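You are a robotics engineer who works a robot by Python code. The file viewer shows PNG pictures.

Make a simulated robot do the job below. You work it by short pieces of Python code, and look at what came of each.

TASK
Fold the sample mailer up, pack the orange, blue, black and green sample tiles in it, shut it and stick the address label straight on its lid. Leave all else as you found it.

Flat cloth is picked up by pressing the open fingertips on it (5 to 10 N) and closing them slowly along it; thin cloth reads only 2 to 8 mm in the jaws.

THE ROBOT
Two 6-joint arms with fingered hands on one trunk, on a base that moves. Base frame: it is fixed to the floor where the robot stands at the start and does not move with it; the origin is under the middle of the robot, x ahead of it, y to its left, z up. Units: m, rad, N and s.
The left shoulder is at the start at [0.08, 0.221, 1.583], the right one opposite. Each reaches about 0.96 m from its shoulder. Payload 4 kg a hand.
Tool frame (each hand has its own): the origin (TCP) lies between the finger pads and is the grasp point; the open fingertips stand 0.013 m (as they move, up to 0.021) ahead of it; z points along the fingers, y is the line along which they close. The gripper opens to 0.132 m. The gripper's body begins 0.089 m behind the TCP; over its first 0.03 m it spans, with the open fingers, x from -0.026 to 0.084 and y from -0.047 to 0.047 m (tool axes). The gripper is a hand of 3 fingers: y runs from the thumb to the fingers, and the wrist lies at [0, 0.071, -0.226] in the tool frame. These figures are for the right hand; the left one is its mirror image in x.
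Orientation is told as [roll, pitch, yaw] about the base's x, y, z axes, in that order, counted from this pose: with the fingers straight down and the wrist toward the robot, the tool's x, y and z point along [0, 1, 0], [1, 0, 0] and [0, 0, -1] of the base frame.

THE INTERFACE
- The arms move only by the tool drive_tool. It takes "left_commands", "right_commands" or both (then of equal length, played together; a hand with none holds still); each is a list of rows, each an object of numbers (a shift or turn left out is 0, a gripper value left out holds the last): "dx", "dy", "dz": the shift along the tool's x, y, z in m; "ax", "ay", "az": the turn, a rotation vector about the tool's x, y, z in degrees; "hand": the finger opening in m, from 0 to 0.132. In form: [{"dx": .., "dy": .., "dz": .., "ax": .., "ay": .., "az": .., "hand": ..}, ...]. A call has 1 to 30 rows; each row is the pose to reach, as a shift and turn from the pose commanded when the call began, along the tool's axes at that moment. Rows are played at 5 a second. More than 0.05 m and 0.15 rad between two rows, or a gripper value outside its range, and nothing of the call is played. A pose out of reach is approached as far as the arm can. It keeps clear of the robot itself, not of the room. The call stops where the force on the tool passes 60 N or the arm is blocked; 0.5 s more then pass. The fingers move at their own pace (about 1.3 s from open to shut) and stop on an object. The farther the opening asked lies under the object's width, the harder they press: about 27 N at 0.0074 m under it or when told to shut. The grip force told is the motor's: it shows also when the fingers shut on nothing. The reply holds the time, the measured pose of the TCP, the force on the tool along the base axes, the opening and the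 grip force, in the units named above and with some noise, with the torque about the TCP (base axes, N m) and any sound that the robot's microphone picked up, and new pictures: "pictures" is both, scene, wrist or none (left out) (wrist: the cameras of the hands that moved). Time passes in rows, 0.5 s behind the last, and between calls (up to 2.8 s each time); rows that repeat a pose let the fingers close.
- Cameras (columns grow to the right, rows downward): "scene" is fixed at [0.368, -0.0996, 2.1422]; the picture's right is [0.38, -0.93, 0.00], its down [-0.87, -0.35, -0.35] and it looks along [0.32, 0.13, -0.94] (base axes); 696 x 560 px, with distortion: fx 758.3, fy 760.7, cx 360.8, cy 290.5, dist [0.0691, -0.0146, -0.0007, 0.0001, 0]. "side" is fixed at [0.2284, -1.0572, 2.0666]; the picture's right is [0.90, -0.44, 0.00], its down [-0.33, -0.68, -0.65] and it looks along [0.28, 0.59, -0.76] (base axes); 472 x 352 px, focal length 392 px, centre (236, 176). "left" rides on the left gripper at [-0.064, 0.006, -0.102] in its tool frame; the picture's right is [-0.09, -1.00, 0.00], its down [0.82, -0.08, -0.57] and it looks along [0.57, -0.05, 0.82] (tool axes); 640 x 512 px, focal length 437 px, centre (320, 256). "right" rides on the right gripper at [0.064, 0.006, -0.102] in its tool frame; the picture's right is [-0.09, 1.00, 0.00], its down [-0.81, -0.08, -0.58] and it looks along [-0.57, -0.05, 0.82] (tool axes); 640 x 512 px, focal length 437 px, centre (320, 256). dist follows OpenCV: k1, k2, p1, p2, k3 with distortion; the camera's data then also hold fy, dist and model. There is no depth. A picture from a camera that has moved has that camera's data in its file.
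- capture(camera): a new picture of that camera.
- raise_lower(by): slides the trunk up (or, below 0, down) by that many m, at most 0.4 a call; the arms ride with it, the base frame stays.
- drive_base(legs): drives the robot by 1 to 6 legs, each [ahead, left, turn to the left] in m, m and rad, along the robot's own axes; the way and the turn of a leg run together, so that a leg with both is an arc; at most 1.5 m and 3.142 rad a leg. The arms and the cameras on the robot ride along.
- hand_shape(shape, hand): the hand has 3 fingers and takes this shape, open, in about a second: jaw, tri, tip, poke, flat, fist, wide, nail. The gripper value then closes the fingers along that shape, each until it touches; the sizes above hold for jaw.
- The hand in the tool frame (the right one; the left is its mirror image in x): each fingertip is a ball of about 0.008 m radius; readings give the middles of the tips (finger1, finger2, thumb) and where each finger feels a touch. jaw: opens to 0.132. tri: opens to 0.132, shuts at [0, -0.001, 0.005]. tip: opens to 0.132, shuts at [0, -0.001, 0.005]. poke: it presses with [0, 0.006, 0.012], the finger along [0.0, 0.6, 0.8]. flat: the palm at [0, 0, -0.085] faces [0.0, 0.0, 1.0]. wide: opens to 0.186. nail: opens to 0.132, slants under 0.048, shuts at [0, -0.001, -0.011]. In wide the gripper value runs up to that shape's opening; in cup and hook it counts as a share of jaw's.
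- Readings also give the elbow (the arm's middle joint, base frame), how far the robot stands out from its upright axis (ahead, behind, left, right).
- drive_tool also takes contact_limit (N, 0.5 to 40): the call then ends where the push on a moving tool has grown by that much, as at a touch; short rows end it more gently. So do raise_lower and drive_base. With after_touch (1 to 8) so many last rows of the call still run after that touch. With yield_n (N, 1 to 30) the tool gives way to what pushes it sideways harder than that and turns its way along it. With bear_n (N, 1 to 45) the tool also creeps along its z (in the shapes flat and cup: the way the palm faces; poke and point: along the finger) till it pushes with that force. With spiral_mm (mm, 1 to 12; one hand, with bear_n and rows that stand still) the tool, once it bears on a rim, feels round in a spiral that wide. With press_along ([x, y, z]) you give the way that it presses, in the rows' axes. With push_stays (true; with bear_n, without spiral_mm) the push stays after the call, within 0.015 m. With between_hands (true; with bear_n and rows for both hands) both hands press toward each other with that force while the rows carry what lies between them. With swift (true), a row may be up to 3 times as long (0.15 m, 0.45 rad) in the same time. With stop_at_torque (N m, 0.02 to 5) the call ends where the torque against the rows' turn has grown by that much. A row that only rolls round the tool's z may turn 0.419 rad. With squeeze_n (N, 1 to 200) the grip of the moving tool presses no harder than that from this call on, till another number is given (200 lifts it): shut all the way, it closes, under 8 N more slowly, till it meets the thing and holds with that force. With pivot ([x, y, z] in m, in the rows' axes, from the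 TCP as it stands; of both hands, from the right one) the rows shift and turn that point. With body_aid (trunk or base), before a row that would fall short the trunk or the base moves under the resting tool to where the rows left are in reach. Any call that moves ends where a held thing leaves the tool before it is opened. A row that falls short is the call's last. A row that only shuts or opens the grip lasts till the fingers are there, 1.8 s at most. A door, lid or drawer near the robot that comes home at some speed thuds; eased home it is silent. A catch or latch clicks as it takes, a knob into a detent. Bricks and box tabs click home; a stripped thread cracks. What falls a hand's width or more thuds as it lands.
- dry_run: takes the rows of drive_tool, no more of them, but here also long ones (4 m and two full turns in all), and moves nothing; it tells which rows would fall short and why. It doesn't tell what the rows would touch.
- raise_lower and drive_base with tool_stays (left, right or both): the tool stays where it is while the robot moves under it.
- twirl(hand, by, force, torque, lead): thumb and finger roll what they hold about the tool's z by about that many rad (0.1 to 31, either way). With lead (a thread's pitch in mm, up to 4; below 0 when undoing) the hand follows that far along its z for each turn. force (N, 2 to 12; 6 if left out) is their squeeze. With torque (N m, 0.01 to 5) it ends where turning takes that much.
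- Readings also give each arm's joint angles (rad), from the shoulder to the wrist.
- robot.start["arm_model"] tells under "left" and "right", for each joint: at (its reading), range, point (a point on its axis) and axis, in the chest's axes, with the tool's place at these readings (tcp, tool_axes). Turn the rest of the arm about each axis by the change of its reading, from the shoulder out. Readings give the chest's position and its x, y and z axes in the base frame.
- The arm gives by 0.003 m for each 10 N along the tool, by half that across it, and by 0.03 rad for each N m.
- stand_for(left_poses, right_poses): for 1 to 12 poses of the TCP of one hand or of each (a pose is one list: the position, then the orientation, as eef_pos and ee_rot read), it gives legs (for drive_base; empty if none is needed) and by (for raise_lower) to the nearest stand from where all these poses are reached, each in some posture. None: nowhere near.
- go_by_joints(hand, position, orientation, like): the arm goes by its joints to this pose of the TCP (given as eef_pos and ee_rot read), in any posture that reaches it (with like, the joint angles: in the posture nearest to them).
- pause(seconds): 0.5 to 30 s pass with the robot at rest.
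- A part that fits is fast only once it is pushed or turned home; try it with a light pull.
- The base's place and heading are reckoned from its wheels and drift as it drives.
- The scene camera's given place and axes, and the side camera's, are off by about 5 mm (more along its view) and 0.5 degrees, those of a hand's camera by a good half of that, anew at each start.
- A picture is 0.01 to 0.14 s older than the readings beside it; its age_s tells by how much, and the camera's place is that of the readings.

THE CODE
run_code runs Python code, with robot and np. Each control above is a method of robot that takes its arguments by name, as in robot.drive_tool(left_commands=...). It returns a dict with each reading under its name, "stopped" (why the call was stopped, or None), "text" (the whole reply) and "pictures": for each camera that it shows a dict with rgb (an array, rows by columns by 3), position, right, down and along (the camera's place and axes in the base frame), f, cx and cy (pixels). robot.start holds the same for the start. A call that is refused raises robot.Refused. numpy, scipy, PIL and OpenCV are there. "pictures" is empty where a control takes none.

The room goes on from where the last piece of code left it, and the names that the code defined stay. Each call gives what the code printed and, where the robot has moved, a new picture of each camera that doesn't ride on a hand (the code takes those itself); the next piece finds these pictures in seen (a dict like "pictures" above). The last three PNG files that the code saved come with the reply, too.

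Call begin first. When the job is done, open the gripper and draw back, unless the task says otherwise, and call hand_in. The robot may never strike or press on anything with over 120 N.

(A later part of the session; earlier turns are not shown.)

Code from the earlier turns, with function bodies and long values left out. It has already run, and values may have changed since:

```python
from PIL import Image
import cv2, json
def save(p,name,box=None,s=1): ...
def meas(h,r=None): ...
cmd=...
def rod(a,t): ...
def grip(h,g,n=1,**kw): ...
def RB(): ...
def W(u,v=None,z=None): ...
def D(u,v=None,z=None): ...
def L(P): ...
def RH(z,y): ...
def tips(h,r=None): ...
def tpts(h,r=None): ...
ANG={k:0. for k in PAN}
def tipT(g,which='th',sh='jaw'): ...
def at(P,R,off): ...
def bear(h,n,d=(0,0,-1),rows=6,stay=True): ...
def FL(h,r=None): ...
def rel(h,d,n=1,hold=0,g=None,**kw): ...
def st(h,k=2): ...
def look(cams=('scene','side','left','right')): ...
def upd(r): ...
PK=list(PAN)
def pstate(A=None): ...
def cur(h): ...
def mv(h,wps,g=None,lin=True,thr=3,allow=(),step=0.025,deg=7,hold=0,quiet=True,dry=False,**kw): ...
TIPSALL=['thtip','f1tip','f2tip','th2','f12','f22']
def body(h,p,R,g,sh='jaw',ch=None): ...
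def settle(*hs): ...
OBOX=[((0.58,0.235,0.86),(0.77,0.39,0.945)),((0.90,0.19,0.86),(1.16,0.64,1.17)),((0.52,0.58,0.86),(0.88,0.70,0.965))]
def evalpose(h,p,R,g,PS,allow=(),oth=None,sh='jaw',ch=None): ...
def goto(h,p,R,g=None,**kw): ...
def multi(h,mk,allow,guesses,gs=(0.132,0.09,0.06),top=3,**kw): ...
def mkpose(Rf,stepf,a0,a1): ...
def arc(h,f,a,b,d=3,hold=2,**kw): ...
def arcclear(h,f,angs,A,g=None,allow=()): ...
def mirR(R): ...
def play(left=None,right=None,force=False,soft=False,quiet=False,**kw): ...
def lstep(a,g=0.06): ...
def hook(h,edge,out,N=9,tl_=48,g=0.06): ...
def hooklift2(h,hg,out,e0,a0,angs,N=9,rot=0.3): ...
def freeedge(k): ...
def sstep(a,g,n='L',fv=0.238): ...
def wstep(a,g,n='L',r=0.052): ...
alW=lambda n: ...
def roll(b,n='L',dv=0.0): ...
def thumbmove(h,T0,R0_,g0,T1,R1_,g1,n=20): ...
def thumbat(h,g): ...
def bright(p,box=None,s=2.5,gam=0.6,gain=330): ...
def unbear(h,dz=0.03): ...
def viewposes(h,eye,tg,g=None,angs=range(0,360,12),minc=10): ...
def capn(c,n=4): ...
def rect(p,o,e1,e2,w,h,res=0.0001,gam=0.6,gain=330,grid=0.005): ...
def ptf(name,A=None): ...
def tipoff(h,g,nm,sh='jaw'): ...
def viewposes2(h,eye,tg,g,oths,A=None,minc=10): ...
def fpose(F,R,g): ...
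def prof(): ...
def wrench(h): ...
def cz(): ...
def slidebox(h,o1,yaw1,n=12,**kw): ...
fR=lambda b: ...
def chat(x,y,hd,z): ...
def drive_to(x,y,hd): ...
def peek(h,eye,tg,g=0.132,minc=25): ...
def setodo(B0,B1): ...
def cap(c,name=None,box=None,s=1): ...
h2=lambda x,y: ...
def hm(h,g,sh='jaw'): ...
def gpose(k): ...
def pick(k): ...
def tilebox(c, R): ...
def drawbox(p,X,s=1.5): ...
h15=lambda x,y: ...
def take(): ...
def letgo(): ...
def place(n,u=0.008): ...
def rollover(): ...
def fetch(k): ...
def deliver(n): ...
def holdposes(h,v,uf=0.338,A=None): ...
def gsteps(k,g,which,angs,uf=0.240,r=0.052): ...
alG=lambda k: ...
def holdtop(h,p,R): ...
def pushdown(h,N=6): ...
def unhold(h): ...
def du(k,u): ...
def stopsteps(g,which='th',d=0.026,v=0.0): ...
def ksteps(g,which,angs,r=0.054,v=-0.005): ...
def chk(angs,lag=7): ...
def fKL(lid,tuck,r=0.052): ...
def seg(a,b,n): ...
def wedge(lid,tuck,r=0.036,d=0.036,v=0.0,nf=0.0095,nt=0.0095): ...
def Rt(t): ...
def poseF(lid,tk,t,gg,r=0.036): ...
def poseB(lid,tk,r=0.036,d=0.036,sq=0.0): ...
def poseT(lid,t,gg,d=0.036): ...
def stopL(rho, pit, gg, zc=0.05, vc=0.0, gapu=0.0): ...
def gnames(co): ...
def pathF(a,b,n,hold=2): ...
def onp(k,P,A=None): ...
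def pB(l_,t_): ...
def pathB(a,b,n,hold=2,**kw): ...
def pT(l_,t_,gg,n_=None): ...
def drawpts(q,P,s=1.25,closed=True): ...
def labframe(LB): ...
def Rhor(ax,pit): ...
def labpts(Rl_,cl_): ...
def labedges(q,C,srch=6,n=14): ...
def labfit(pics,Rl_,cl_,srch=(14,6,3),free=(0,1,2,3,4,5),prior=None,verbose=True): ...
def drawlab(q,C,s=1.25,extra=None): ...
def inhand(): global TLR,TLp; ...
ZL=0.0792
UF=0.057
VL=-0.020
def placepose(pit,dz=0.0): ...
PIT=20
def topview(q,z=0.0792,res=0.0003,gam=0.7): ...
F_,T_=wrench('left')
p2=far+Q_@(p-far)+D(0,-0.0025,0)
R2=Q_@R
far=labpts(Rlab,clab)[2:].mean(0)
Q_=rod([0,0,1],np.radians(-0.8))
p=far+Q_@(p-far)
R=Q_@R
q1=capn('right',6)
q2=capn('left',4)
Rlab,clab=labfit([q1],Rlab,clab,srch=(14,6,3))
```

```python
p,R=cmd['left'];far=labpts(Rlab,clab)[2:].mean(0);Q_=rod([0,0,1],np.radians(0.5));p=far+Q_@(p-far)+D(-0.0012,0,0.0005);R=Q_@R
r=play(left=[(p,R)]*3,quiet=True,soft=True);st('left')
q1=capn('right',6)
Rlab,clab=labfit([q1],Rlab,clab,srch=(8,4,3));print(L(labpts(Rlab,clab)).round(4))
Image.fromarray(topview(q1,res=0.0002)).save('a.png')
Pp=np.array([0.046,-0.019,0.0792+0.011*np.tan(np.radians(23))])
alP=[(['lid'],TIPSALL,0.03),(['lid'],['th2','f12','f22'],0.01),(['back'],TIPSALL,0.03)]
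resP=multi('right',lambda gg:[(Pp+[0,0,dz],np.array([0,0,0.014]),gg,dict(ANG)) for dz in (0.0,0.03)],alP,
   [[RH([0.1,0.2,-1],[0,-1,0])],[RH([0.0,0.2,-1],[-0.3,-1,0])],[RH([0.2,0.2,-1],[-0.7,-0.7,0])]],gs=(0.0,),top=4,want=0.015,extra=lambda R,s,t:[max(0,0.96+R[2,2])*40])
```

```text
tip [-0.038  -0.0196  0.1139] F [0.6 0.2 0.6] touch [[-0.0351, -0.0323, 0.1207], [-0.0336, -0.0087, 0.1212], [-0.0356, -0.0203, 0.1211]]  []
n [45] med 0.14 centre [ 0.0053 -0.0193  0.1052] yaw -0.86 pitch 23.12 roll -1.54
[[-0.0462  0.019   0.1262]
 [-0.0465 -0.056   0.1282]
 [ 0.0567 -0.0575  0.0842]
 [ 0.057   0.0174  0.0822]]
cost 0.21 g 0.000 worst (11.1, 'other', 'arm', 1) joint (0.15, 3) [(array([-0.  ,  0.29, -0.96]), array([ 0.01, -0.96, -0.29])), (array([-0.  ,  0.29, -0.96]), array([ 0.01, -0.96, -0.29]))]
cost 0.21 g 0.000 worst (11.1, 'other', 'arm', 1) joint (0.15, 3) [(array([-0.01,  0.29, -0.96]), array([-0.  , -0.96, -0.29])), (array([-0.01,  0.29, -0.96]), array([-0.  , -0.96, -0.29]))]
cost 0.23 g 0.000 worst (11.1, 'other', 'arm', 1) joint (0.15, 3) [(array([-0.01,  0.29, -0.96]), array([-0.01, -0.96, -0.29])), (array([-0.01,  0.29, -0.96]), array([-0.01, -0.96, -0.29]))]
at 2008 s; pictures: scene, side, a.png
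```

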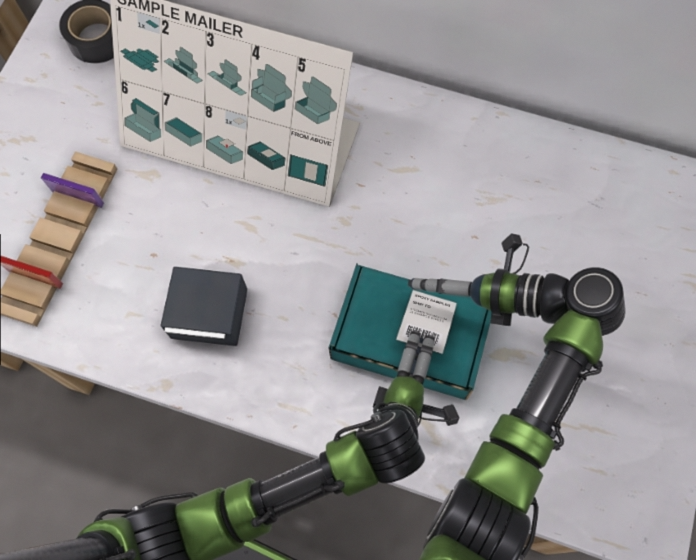

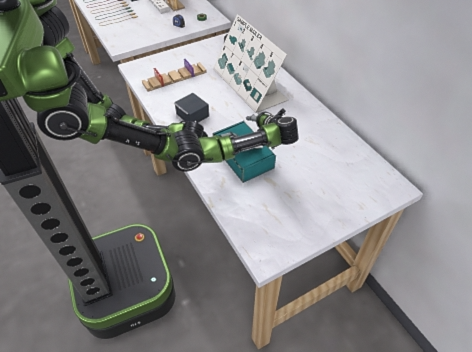

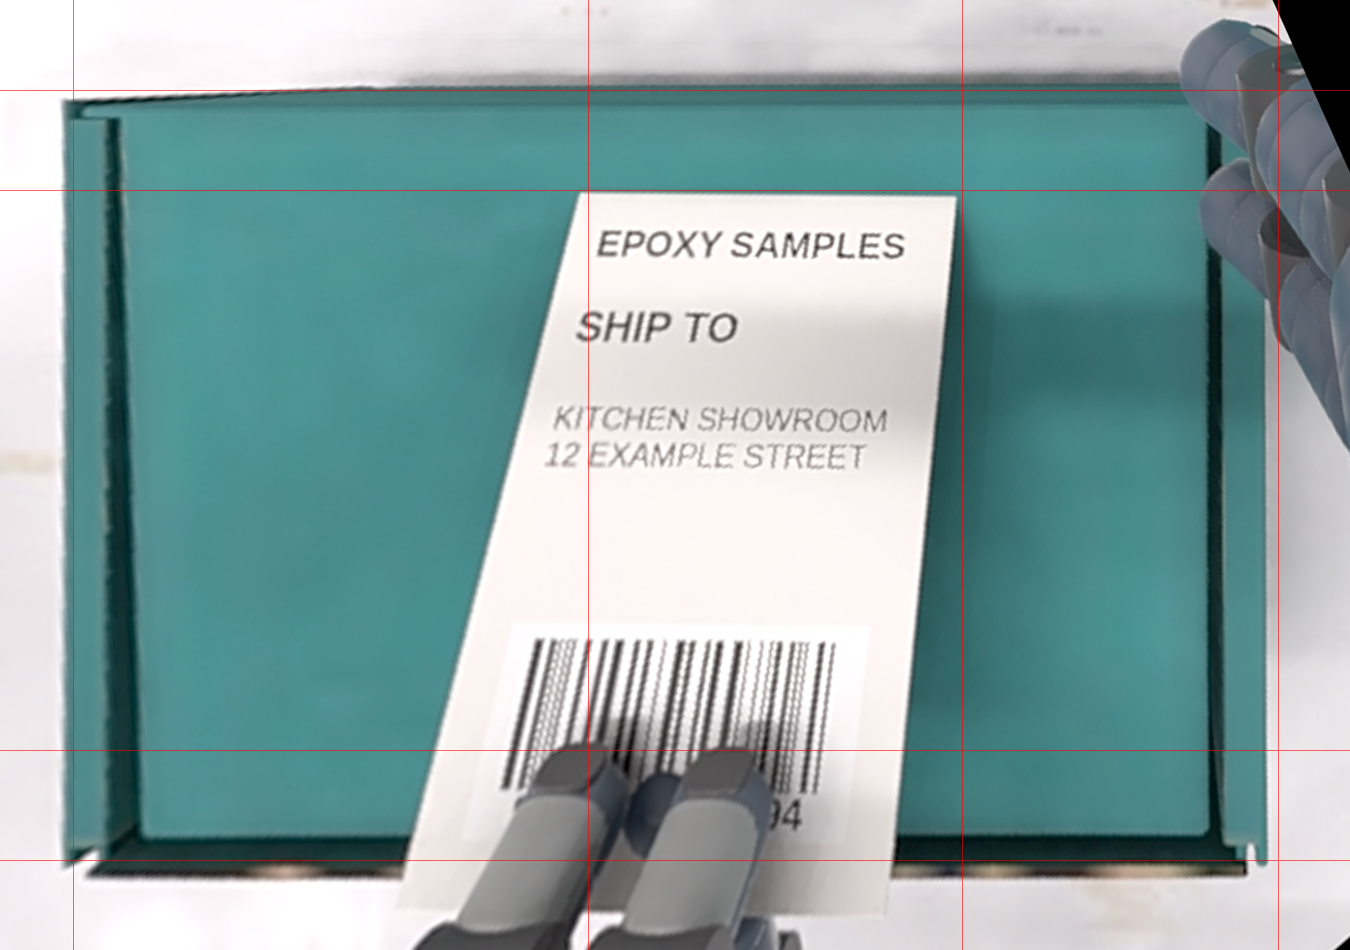

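```python
p,R=cmd['left'];far=labpts(Rlab,clab)[2:].mean(0);Q_=rod([0,0,1],np.radians(1.0))@rod(Rlab[:,0],np.radians(0.5));p=far+Q_@(p-far)+D(0,0.0003,0);R=Q_@R
r=play(left=[(p,R)]*4,quiet=True,soft=True);st('left')
q1=capn('right',6)
Rlab,clab=labfit([q1],Rlab,clab,srch=(8,4,3));print(L(labpts(Rlab,clab)).round(4))
Image.fromarray(topview(q1,res=0.0002)).save('a.png')
```

```text
tip [-0.0367 -0.0212  0.1134] F [-0.1  0.2  0.1] touch [[-0.0332, -0.0338, 0.1202], [-0.0329, -0.0105, 0.1199], [-0.035, -0.0216, 0.1208]]  []
n [45] med 0.05 centre [ 0.0051 -0.0197  0.1053] yaw -0.14 pitch 23.14 roll -1.45
[[-0.0468  0.018   0.1264]
 [-0.0462 -0.057   0.1283]
 [ 0.057  -0.0573  0.0842]
 [ 0.0564  0.0177  0.0823]]
at 2009 s; pictures: scene, side, a.png
```

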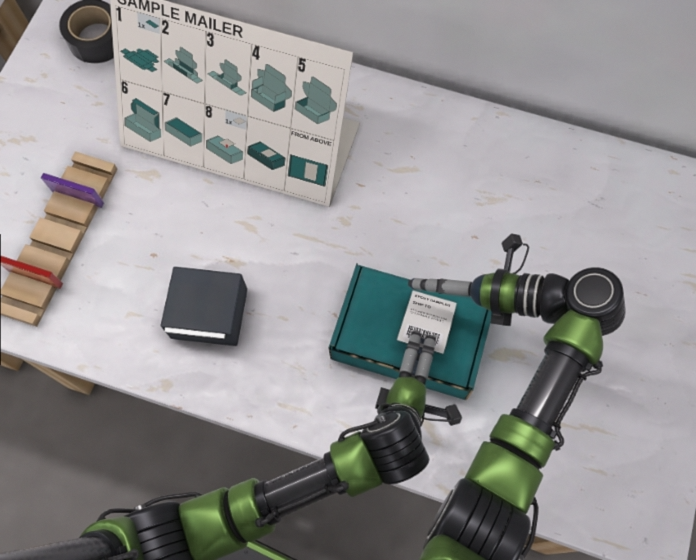

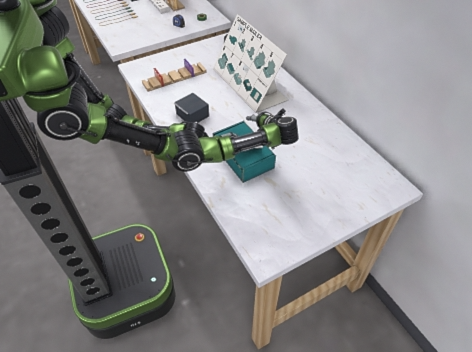

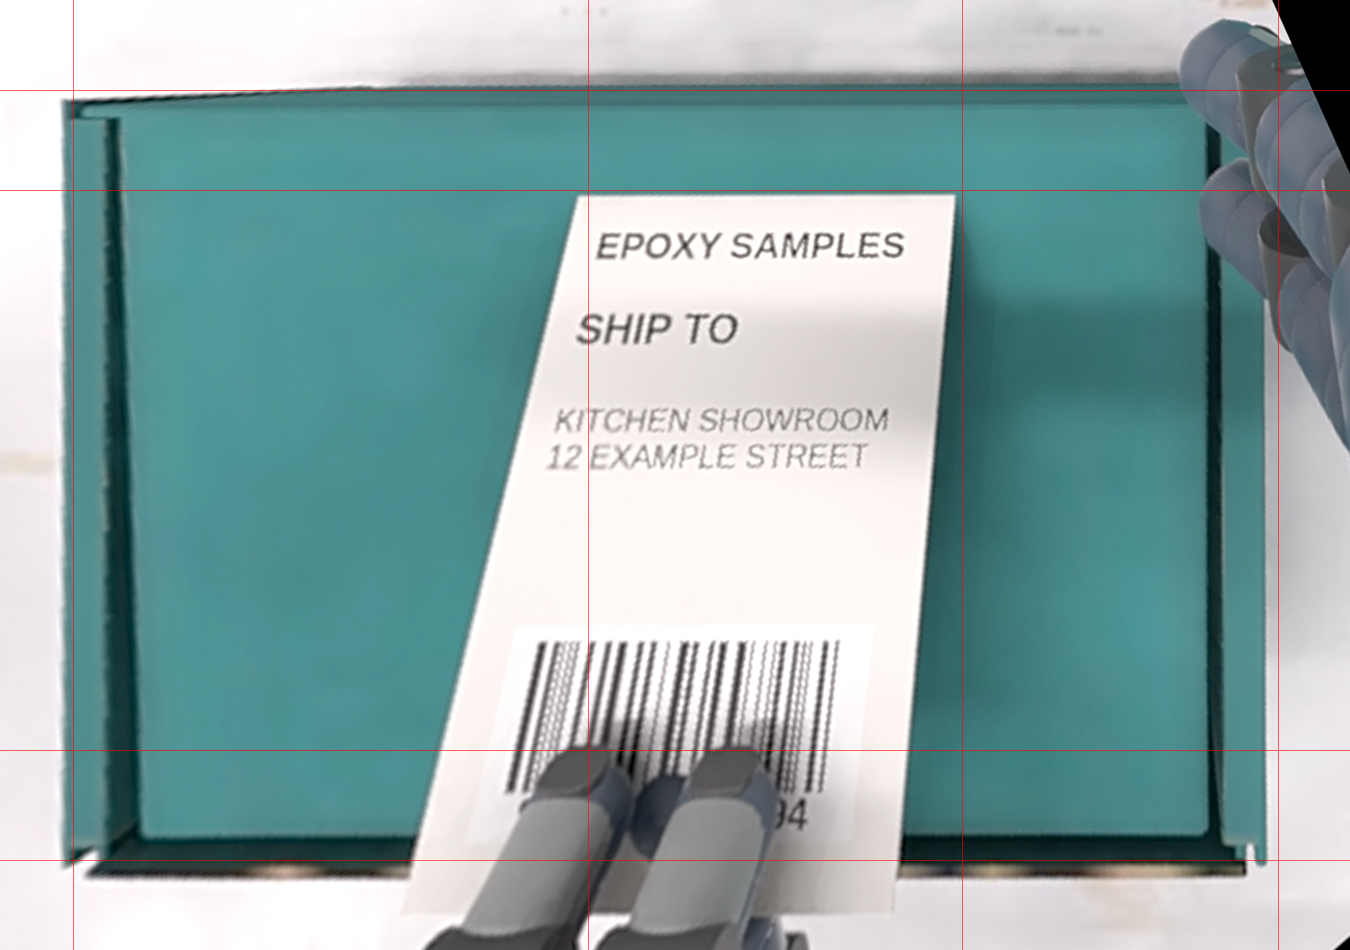

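```python
c_,gg,RfP,repP=resP[0];RP=RfP(0)
Pp=np.array([0.049,-0.017,0.0792+0.020*np.tan(np.radians(23))])
pP=at(Pp,RP,[0,0,0.014])
OBOX.append((tuple(clab-[0.06,0.045,0.02]),tuple(clab+[0.06,0.045,0.022])))
grip('right',0.0,6,soft=True,quiet=True,squeeze_n=200);settle('right')
try:
    print(evalpose('right',pP+D(0,-0.01,0.055),RP,0.0,pstate(),(),body('left',*cur('left'))[:2])[1::2])
    goto('right',pP+D(0,-0.02,0.055),RP,want=0.012)
finally: OBOX.pop()
mv('right',[(pP+[0,0,0.02],RP),(pP+[0,0,0.009],RP)],allow=alP,step=0.008,hold=1);st('right',0);print(tips('right').round(4))
I=look(('left','right'));Image.fromarray(np.hstack([drawlab(I[k_],labpts(Rlab,clab)) for k_ in I])).save('a.png')
```

```text
((11.9, 'other', 'arm'), array([1.8553, 1.2916, 1.9697, 0.3547, 1.8641, 0.2642, 1.4385]))
  tip [ 0.0605 -0.0198  0.1079] F [ 0.4  0.8 -0.2] touch [None, None, None]  []
[[ 0.0605 -0.0198  0.1079]
 [ 0.0363 -0.0196  0.1069]
 [ 0.0488 -0.0198  0.1094]]
at 2021 s; pictures: scene, side, a.png
```

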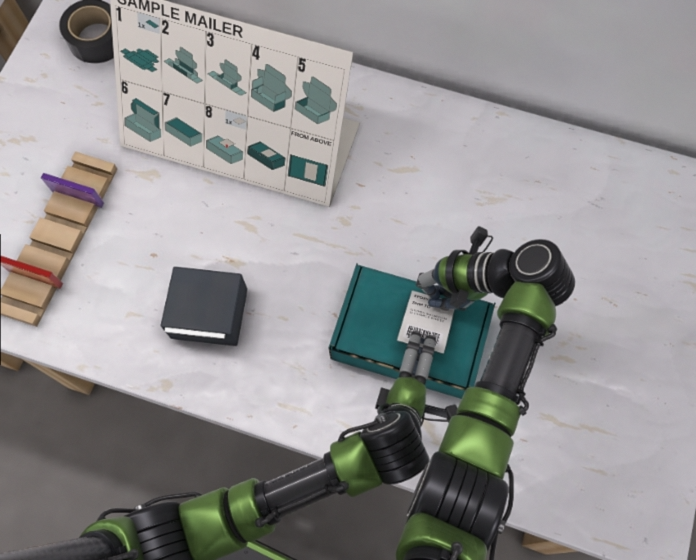

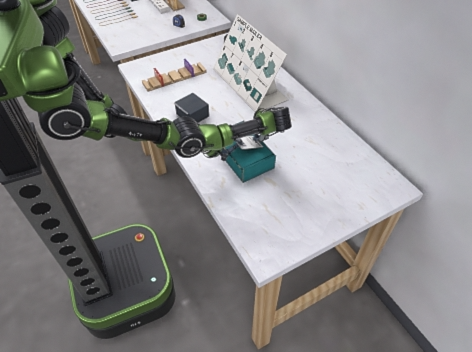

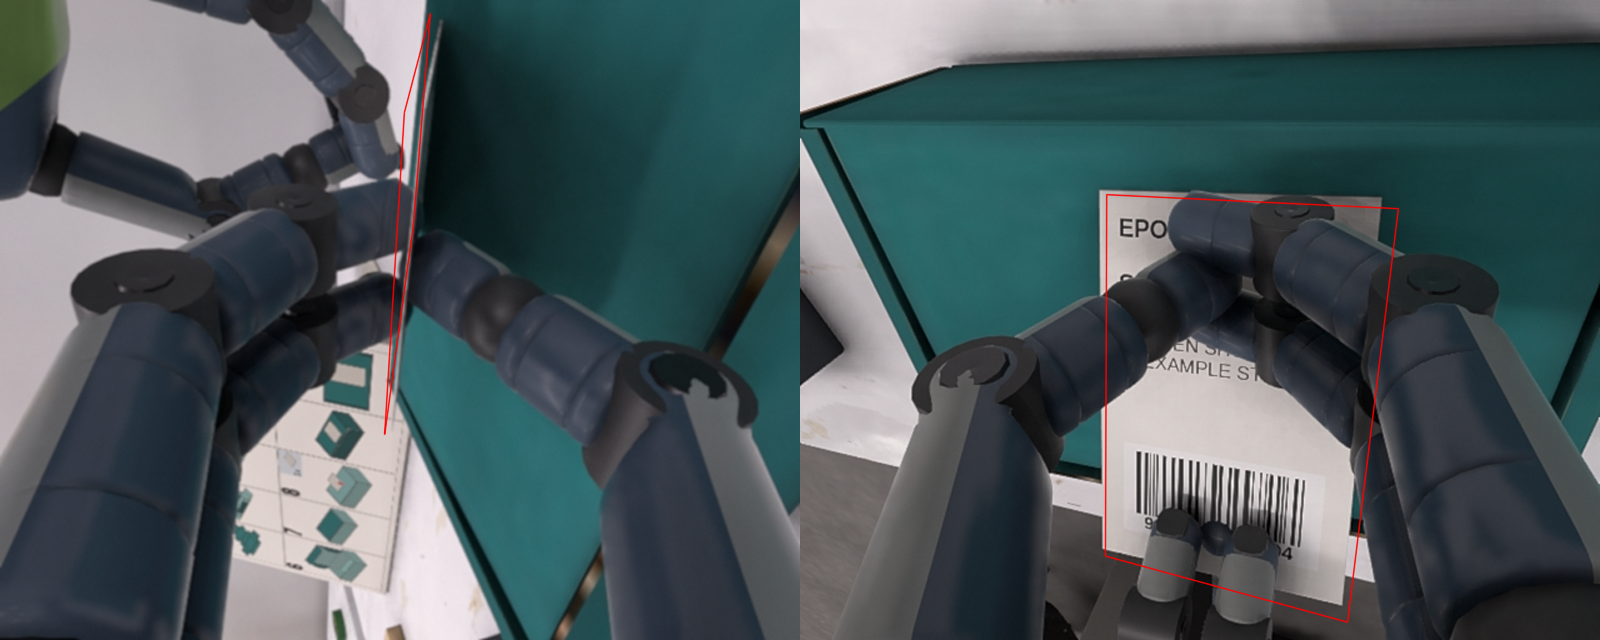

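```python
ANG['front']=86.5
pL0,RL0=cmd['left'];T0=L(pL0+RL0@tipT(0.0,'th'));print(T0.round(4),(RL0[:,2]@RB()).round(3))
othR=body('right',pP,RP,0.0)[:2]
def poseLT(T,dp,gg):
    R=rod(D(0,1,0),np.radians(dp))@RL0;return at(T,R,tipT(gg,'th')),R,gg
for T,dp,gg in ((T0,0,0.0),(T0,0,0.008),(T0+[-0.002,0,-0.008],6,0.008),(T0+[-0.003,0,-0.014],12,0.008),(T0+[-0.004,0,-0.02],18,0.008),(T0+[-0.03,0,-0.014],12,0.008)):
    p,R,gg=poseLT(T,dp,gg);e=evalpose('left',p,R,gg,pstate(),[],othR);d=e[0];nm_=body('left',p,R,gg)[2]
    print(np.round(T,3),dp,'front %.1f lid %.1f other %.1f %s'%(d[PK.index('front')].min()*1e3,d[PK.index('lid')].min()*1e3,d[len(PK)+1].min()*1e3,nm_[d[len(PK)+1].argmin()]),e[3].min().round(2))
```

```text
[-0.0385 -0.0211  0.1169] [ 0.949  0.022 -0.314]
[-0.038 -0.021  0.117] 0 front 12.6 lid 18.1 other 13.4 body 0.57
[-0.038 -0.021  0.117] 0 front 16.7 lid 20.6 other 8.0 body 0.56
[-0.04  -0.021  0.109] 6 front 14.2 lid 17.7 other 1.9 body 0.48
[-0.041 -0.021  0.103] 12 front 13.0 lid 16.0 other -1.8 body 0.4
[-0.042 -0.021  0.097] 18 front 11.0 lid 10.9 other -4.6 body 0.33
[-0.068 -0.021  0.103] 12 front 14.6 lid 16.6 other -5.4 body 0.37
at 2021 s; pictures: none, as the robot has not moved
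```

```python
for i in range(10):
    rel('right',[0,0,-0.0015],1,1,soft=True)
    if any(t is not None for t in tpts('right')): break
st('right',1);st('left')
r=bear('right',2.5,rows=8);st('right',1);st('left')
I=look(('left','right'));Image.fromarray(np.hstack([cv2.resize(I[k_]['rgb'],None,fx=1.25,fy=1.25) for k_ in I])).save('a.png')
```

```text
tip [ 0.0399 -0.0182  0.0983] F [ 1.8 -0.5  5.5] touch [None, None, None]  []
  tip [-0.0373 -0.021   0.1137] F [-1.   0.2 -1.2] touch [[-0.0334, -0.0334, 0.1188], [-0.0335, -0.0104, 0.1201], [-0.0349, -0.0217, 0.1191]]  []
  right L [ 0.0512 -0.0213  0.0992] F [ 1.1 -0.4  3.6] gap 0.0 g 27.3 q [-0.    0.87  0.62  0.98 -1.63  1.43]
  tip [ 0.0393 -0.0175  0.0982] F [ 1.1 -0.4  3.6] touch [None, None, None]  []
  tip [-0.0373 -0.021   0.1139] F [-0.6  0.  -0.7] touch [[-0.0342, -0.0335, 0.1205], [-0.0332, -0.011, 0.1196], [-0.0341, -0.0213, 0.1209]]  []
at 2031 s; pictures: scene, side, a.png
```

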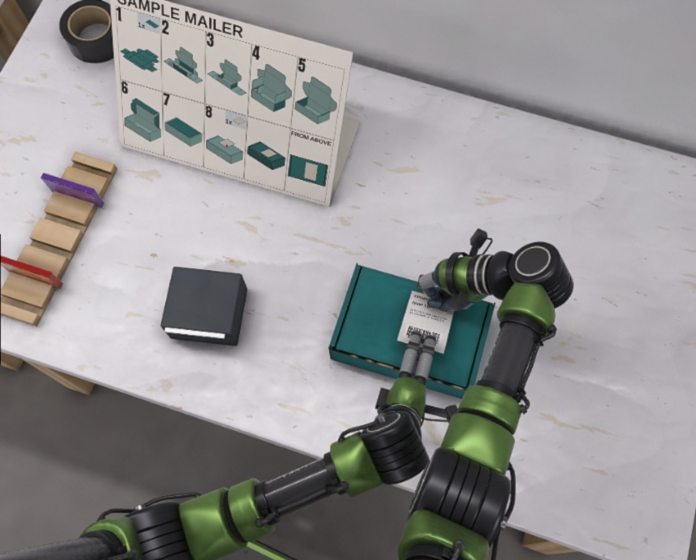

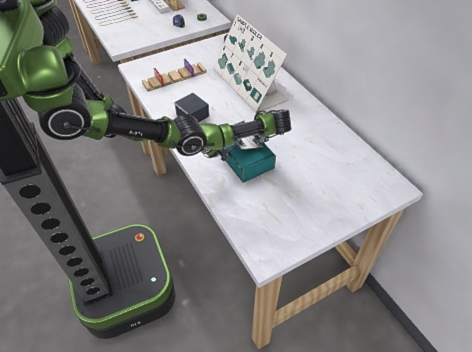

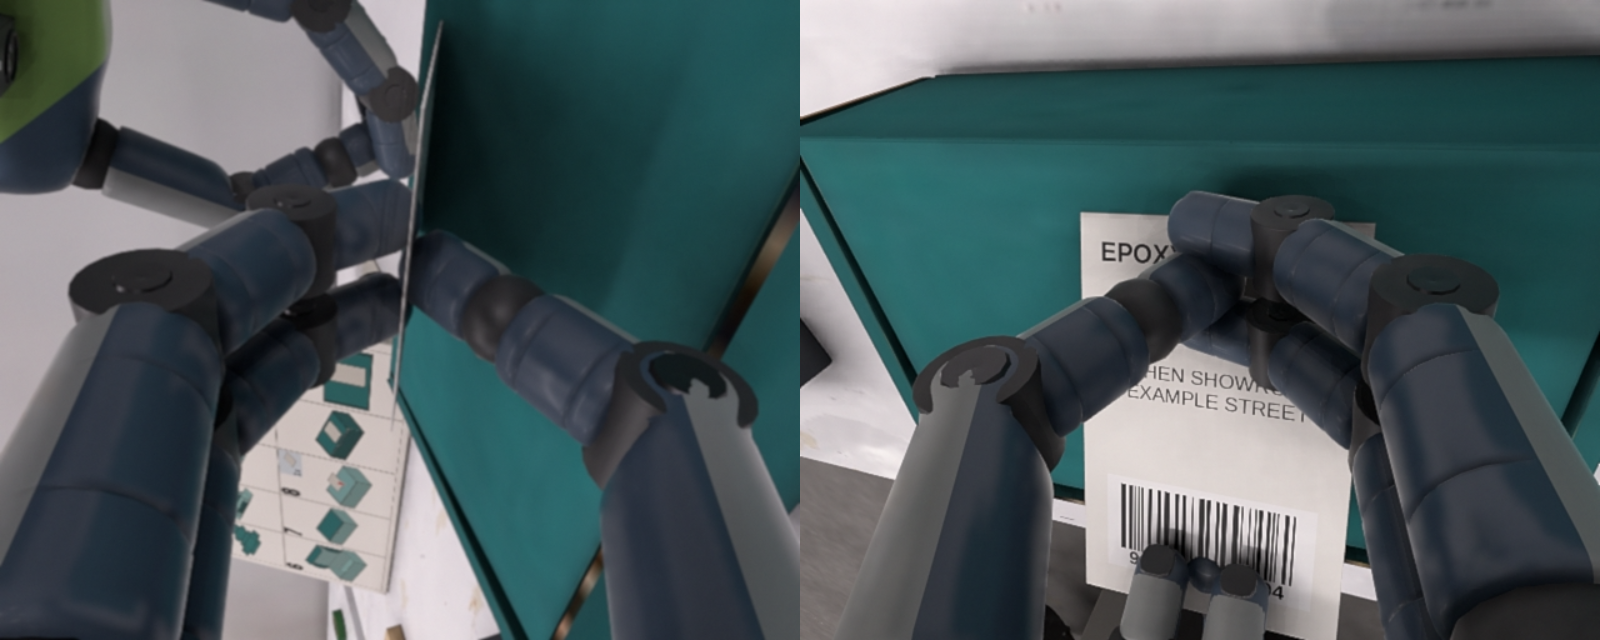

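```python
pL0,RL0=cmd['left']
p,R=pL0+RL0[:,1]*0.0025,RL0
r=play(left=[(pL0,RL0,0.004),(pL0+RL0[:,1]*0.0015,RL0,0.008),(p,R,0.008),(p,R,0.008)],quiet=True,soft=True);st('left');st('right',1);print(r['left_finger_gap'])
settle('left');pL0,RL0=cmd['left'];T0=L(pL0+RL0@tipT(0.008,'th'));print(T0.round(4))
Tt=np.array([T0[0]-0.002,T0[1],0.106])
ps=[poseLT(T0+(Tt-T0)*s_,8*s_,0.008)[:2] for s_ in np.linspace(0,1,9)[1:]]
r=play(left=ps+[ps[-1]]*3,quiet=True,soft=True);st('left');st('right',1)
I=look(('left','right'));Image.fromarray(np.hstack([cv2.resize(I[k_]['rgb'],None,fx=1.25,fy=1.25) for k_ in I])).save('a.png')
```

```text
tip [-0.0403 -0.0198  0.1131] F [-0.  -0.3 -0.9] touch [None, None, [-0.0373, -0.0202, 0.1202]]  []
  tip [ 0.0391 -0.0172  0.0964] F [-0.2 -1.4  3.5] touch [None, None, None]  []
0.0087
[-0.0397 -0.0198  0.1129]
  tip [-0.0398 -0.0212  0.1053] F [-0.2 -0.  -0.3] touch [None, None, [-0.0368, -0.0209, 0.1124]]  []
  tip [ 0.0373 -0.018   0.0952] F [ 0.4 -0.2  1.3] touch [None, None, None]  []
at 2036 s; pictures: scene, side, a.png
```

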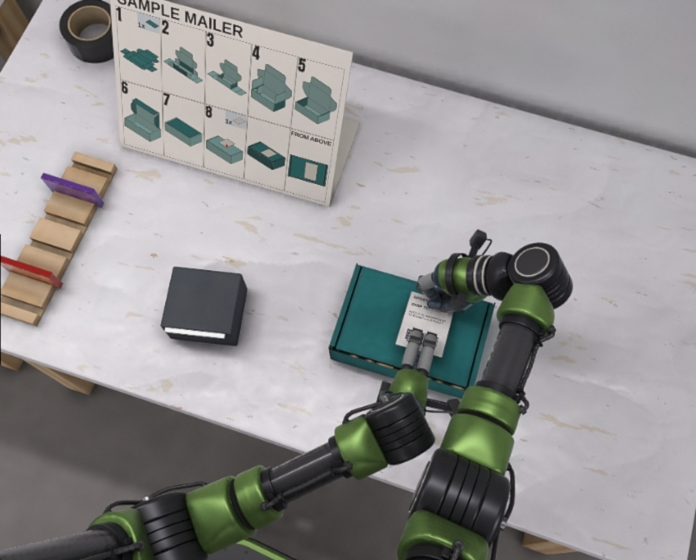

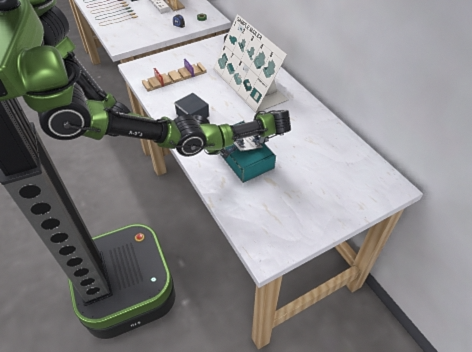

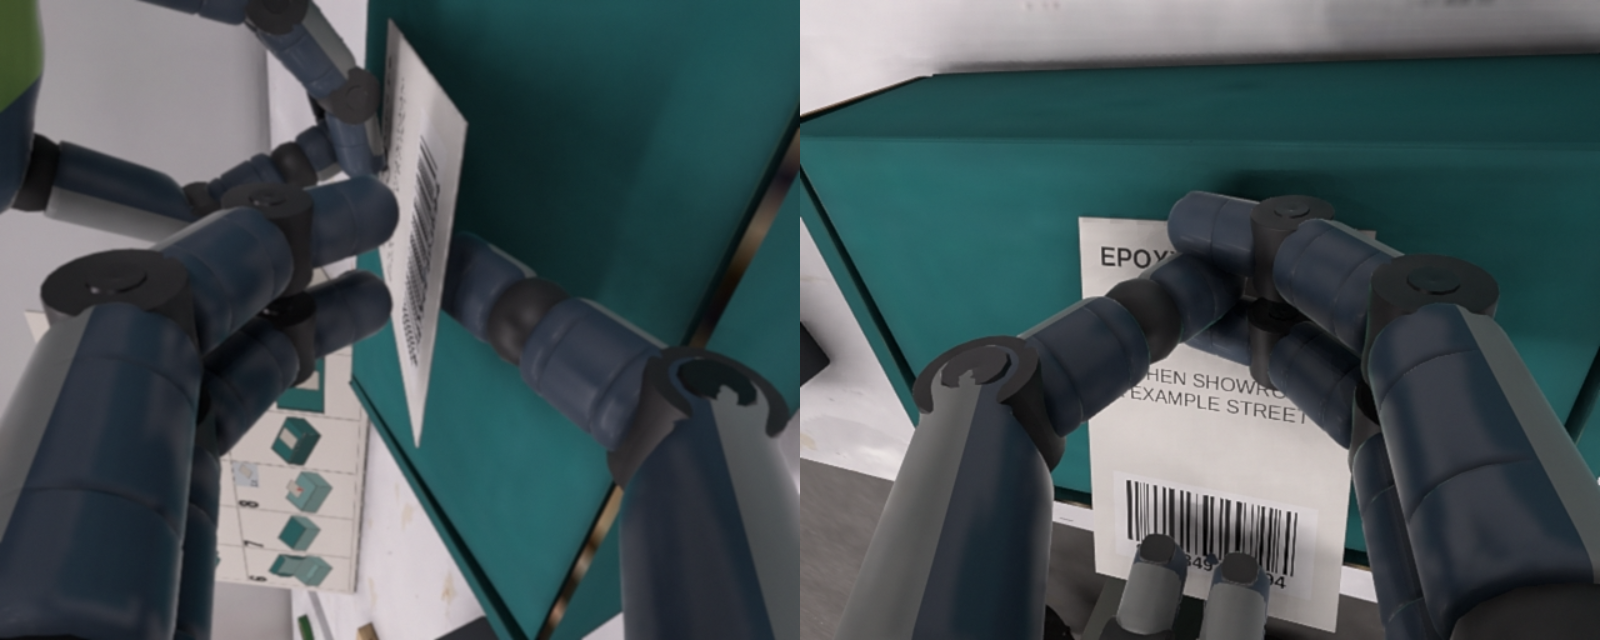

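```python
def crop_top(q): return topview(q,res=0.0003)[:330,200:800]
V_=[crop_top(capn('right',3))]
r=bear('right',3.5,rows=6);st('right',1)
pL1,RL1=cmd['left']
for back in (0.003,0.006,0.009):
    r=play(left=[(pL1+D(-back+0.0015,0,0),RL1),(pL1+D(-back,0,0),RL1),(pL1+D(-back,0,0),RL1)],quiet=True,soft=True);st('left');st('right',1)
    V_.append(crop_top(capn('right',3)))
Image.fromarray(np.vstack([np.hstack(V_[:2]),np.hstack(V_[2:])])).save('a.png');save(capn('left',2),'b.png',None,1.3)
```

```text
right L [ 0.0494 -0.0213  0.0964] F [ 1.  -0.2  2.9] gap 0.0 g 27.3 q [-0.    0.87  0.62  0.98 -1.63  1.43]
  tip [ 0.0376 -0.0184  0.0955] F [ 1.  -0.2  2.9] touch [None, None, None]  []
  tip [-0.045  -0.021   0.1064] F [ 0.   0.3 -0.6] touch [None, None, [-0.0427, -0.021, 0.1142]]  []
  tip [ 0.0373 -0.0183  0.0956] F [ 0.8 -1.   3.8] touch [None, None, None]  []
  tip [-0.0469 -0.0216  0.1062] F [ 0.2  0.2 -0.9] touch [None, None, [-0.0437, -0.0215, 0.1135]]  []
  tip [ 0.0389 -0.0182  0.0949] F [-0.  -0.2  3.1] touch [None, None, None]  []
  tip [-0.0478 -0.0201  0.1065] F [ 0.2  0.3 -1.3] touch [None, None, [-0.0462, -0.0199, 0.1135]]  []
  tip [ 0.0387 -0.0181  0.0946] F [ 0.8 -0.3  3.6] touch [None, None, None]  []
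at 2040 s; pictures: scene, side, a.png, b.png
```

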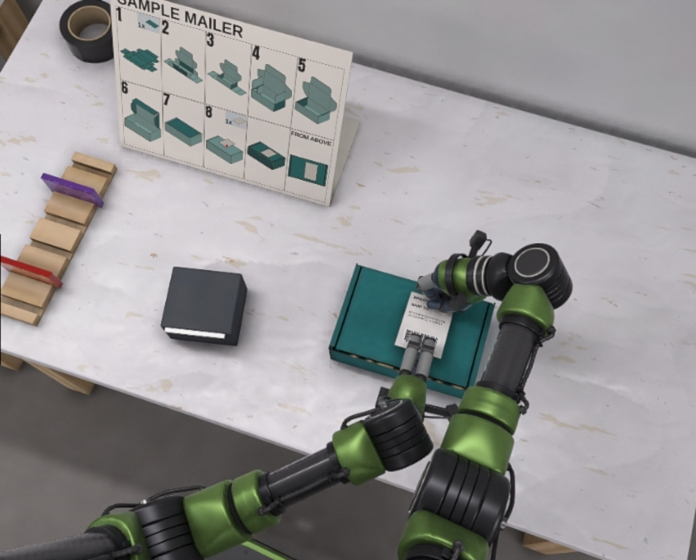

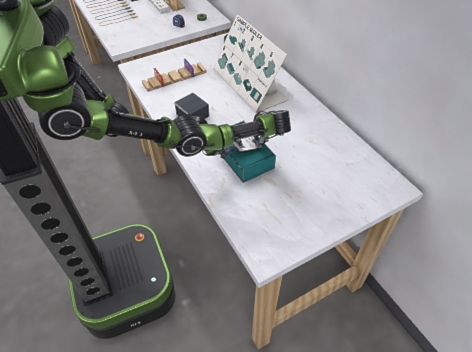

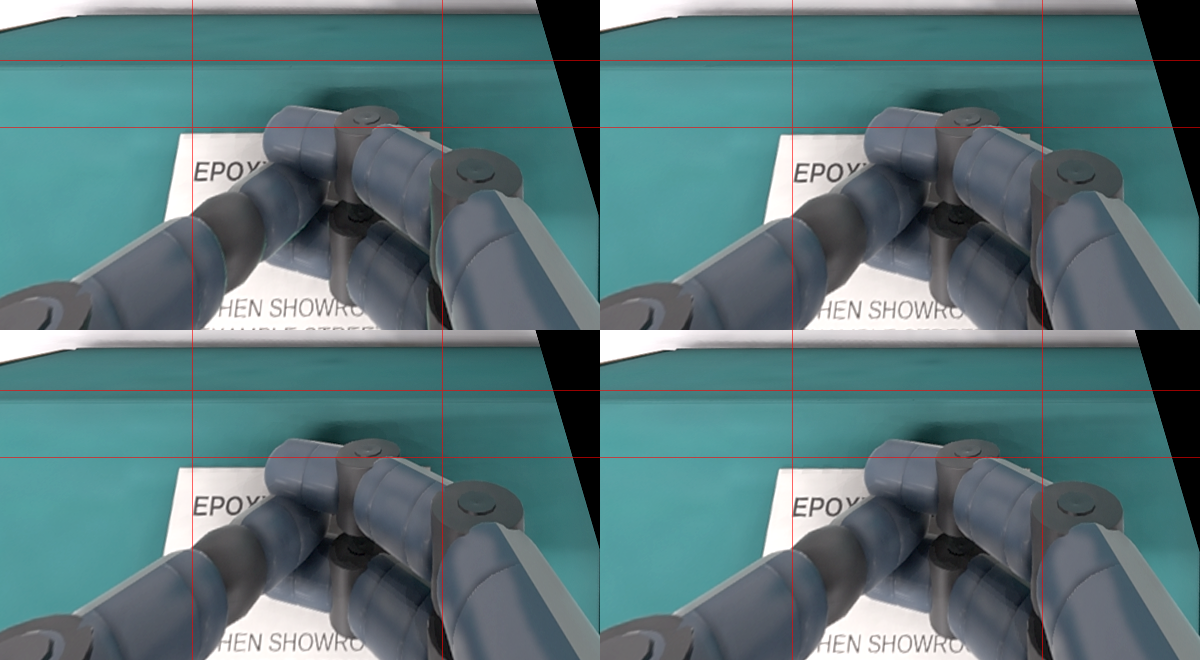

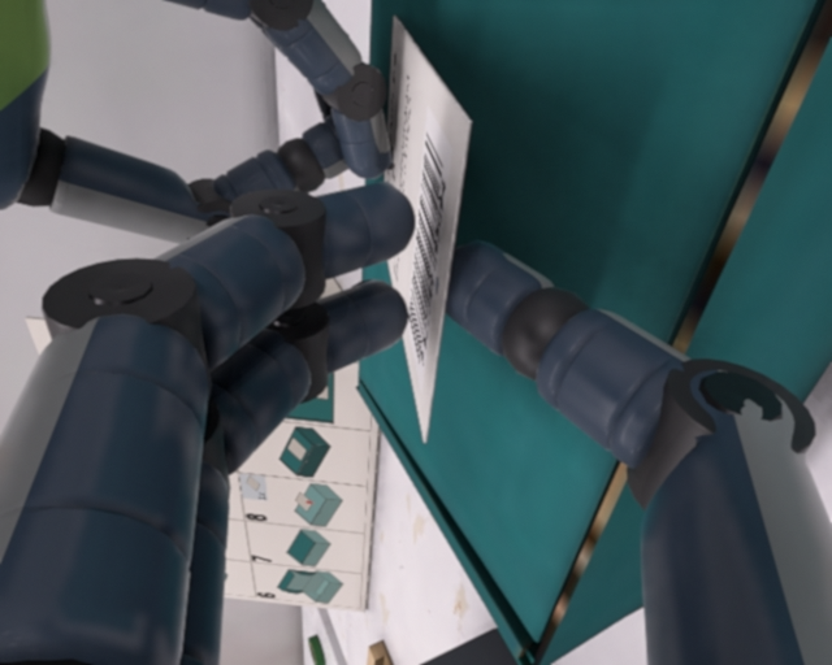

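```python
V_=[]
for back in (0.012,0.015,0.018,0.022,0.026):
    r=play(left=[(pL1+D(-back+0.0015,0,0),RL1),(pL1+D(-back,0,0),RL1),(pL1+D(-back,0,0),RL1)],quiet=True,soft=True);st('left');st('right',1)
    V_.append(crop_top(capn('right',3)))
    if all(t is None for t in tpts('left')): break
upd(robot.pause(seconds=2));st('right',1)
V_=(V_[-3:]+[crop_top(capn('right',3))]*4)[:4]
Image.fromarray(np.vstack([np.hstack(V_[:2]),np.hstack(V_[2:])])).save('a.png')
I=look(('left','right'));Image.fromarray(np.hstack([cv2.resize(I[k_]['rgb'],None,fx=1.25,fy=1.25) for k_ in I])).save('b.png')
```

```text
tip [-0.0529 -0.0229  0.1078] F [-0.7  0.2 -0.7] touch [None, None, [-0.0502, -0.0234, 0.1154]]  []
  tip [ 0.0386 -0.0182  0.0945] F [ 0.4 -0.9  3.5] touch [None, None, None]  []
  tip [-0.0549 -0.0207  0.1084] F [-0.3  0.3 -1.7] touch [None, None, [-0.0526, -0.0202, 0.1158]]  []
  tip [ 0.0381 -0.0182  0.0959] F [-0.2  0.3  4. ] touch [None, None, None]  []
  tip [-0.0597 -0.0223  0.1069] F [-0.2  0.7 -0.9] touch [None, None, [-0.0542, -0.0226, 0.1125]]  []
  tip [ 0.037  -0.0184  0.0945] F [ 0.7 -1.4  2.7] touch [None, None, None]  []
  tip [-0.0635 -0.021   0.1071] F [-0.4  0.7 -0.1] touch [None, None, [-0.0575, -0.0203, 0.1121]]  []
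  tip [ 0.0371 -0.0182  0.0941] F [ 0.5 -0.4  2.9] touch [None, None, None]  []
  tip [-0.0659 -0.0234  0.1057] F [0.3 0.6 0.2] touch [None, None, None]  []
  tip [ 0.0368 -0.0199  0.0899] F [ 0.7 -1.3  1.1] touch [None, None, None]  []
  tip [ 0.0366 -0.0187  0.0889] F [0.5 0.1 2.7] touch [None, None, None]  []
at 2049 s; pictures: scene, side, a.png, b.png
```

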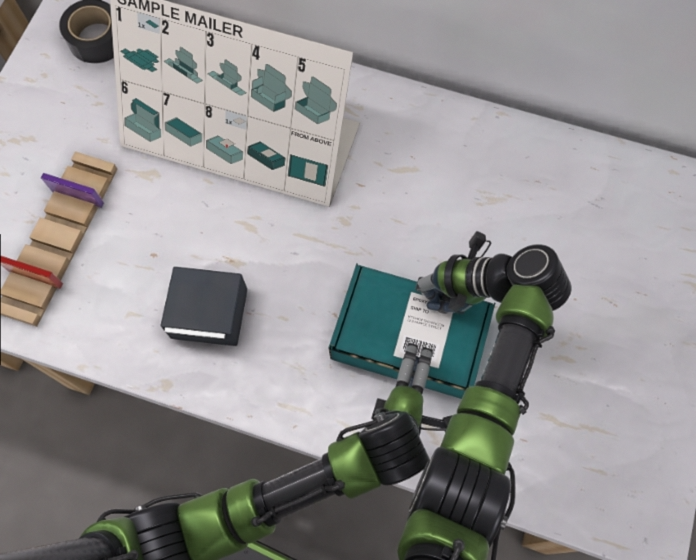

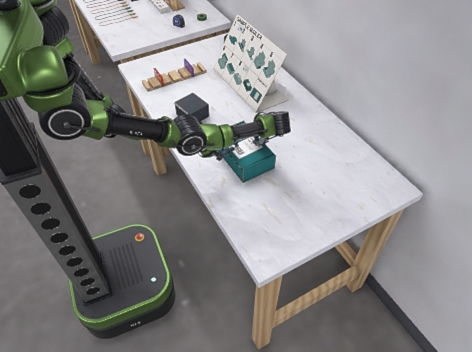

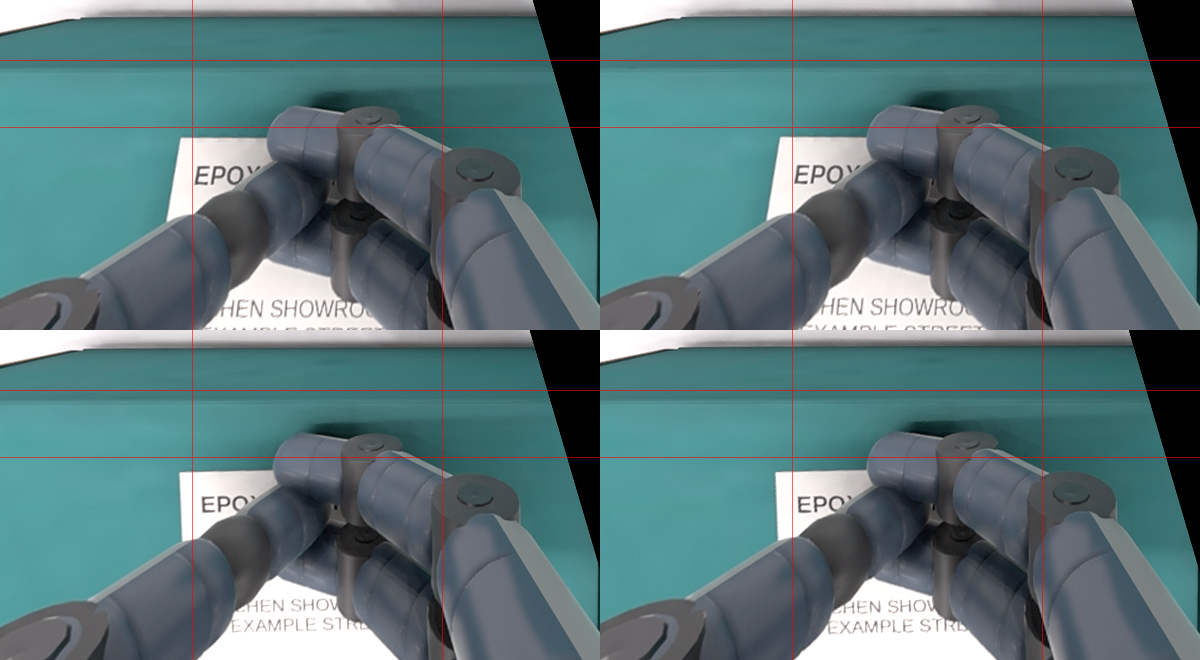

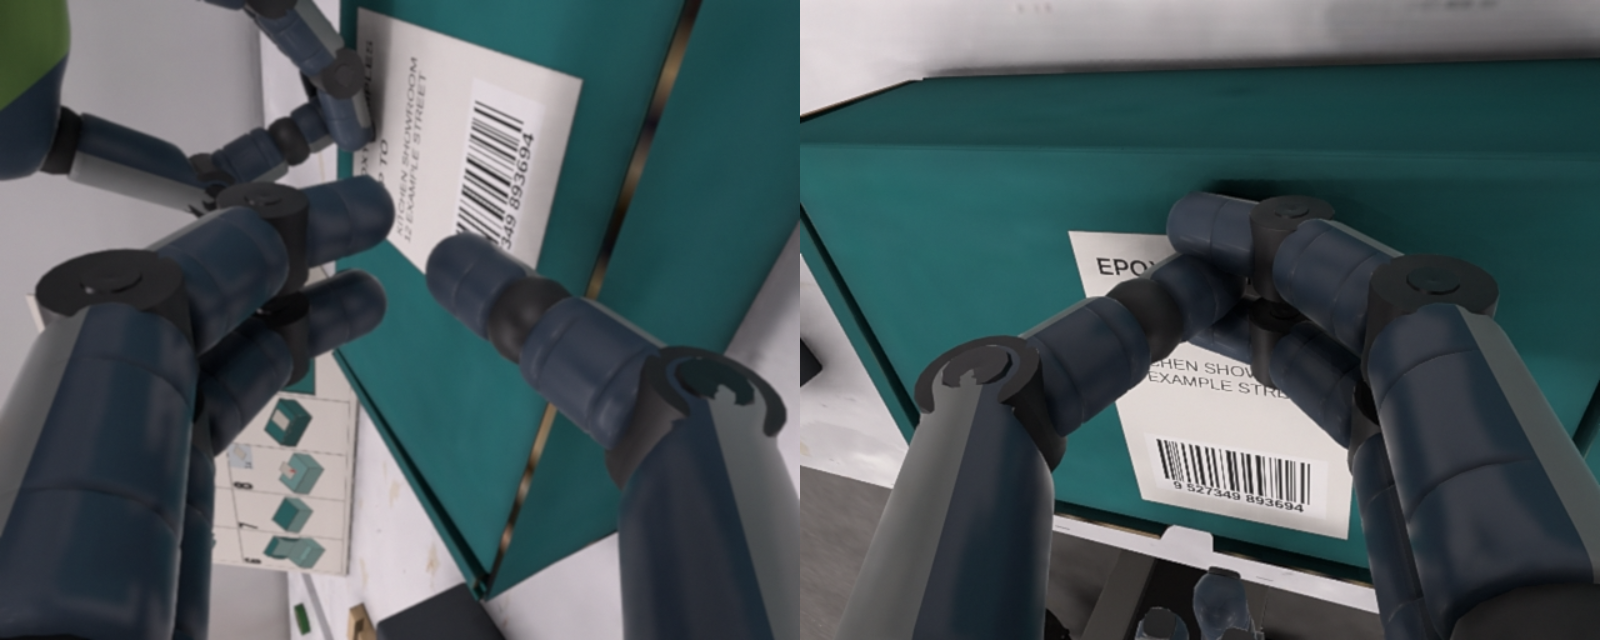

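```python
p,R=cmd['left'];mv('left',[(p+D(-0.012,0.02,0.004),R),(p+D(-0.03,0.10,0.03),R)],thr=-8,step=0.012);settle('left')
settle('right');unbear('right',0.04);st('right',1)
Rlab=RB();clab=W(-0.002,-0.018,0.078)
PT=[]
for h,eye in (('right',[0.0,-0.07,0.30]),):
    vp=viewposes(h,eye,[0.0,-0.01,0.078],0.132,minc=18);print(eye,len(vp))
    if vp: c_,p,R,w=vp[0];goto(h,p,R,0.132);PT.append(capn(h,5))
Rlab,clab=labfit(PT,Rlab,clab,srch=(14,6,3))
Image.fromarray(topview(PT[0],z=0.078,res=0.0002)).save('a.png')
```

```text
tip [ 0.0366 -0.0186  0.129 ] F [-0.1  0.5 -0.2] touch [None, None, None]  []
[0.0, -0.07, 0.3] 7
n [56] med 0.17 centre [-0.0018 -0.0188  0.081 ] yaw 1.24 pitch -1.62 roll 0.05
at 2061 s; pictures: scene, side, a.png
```

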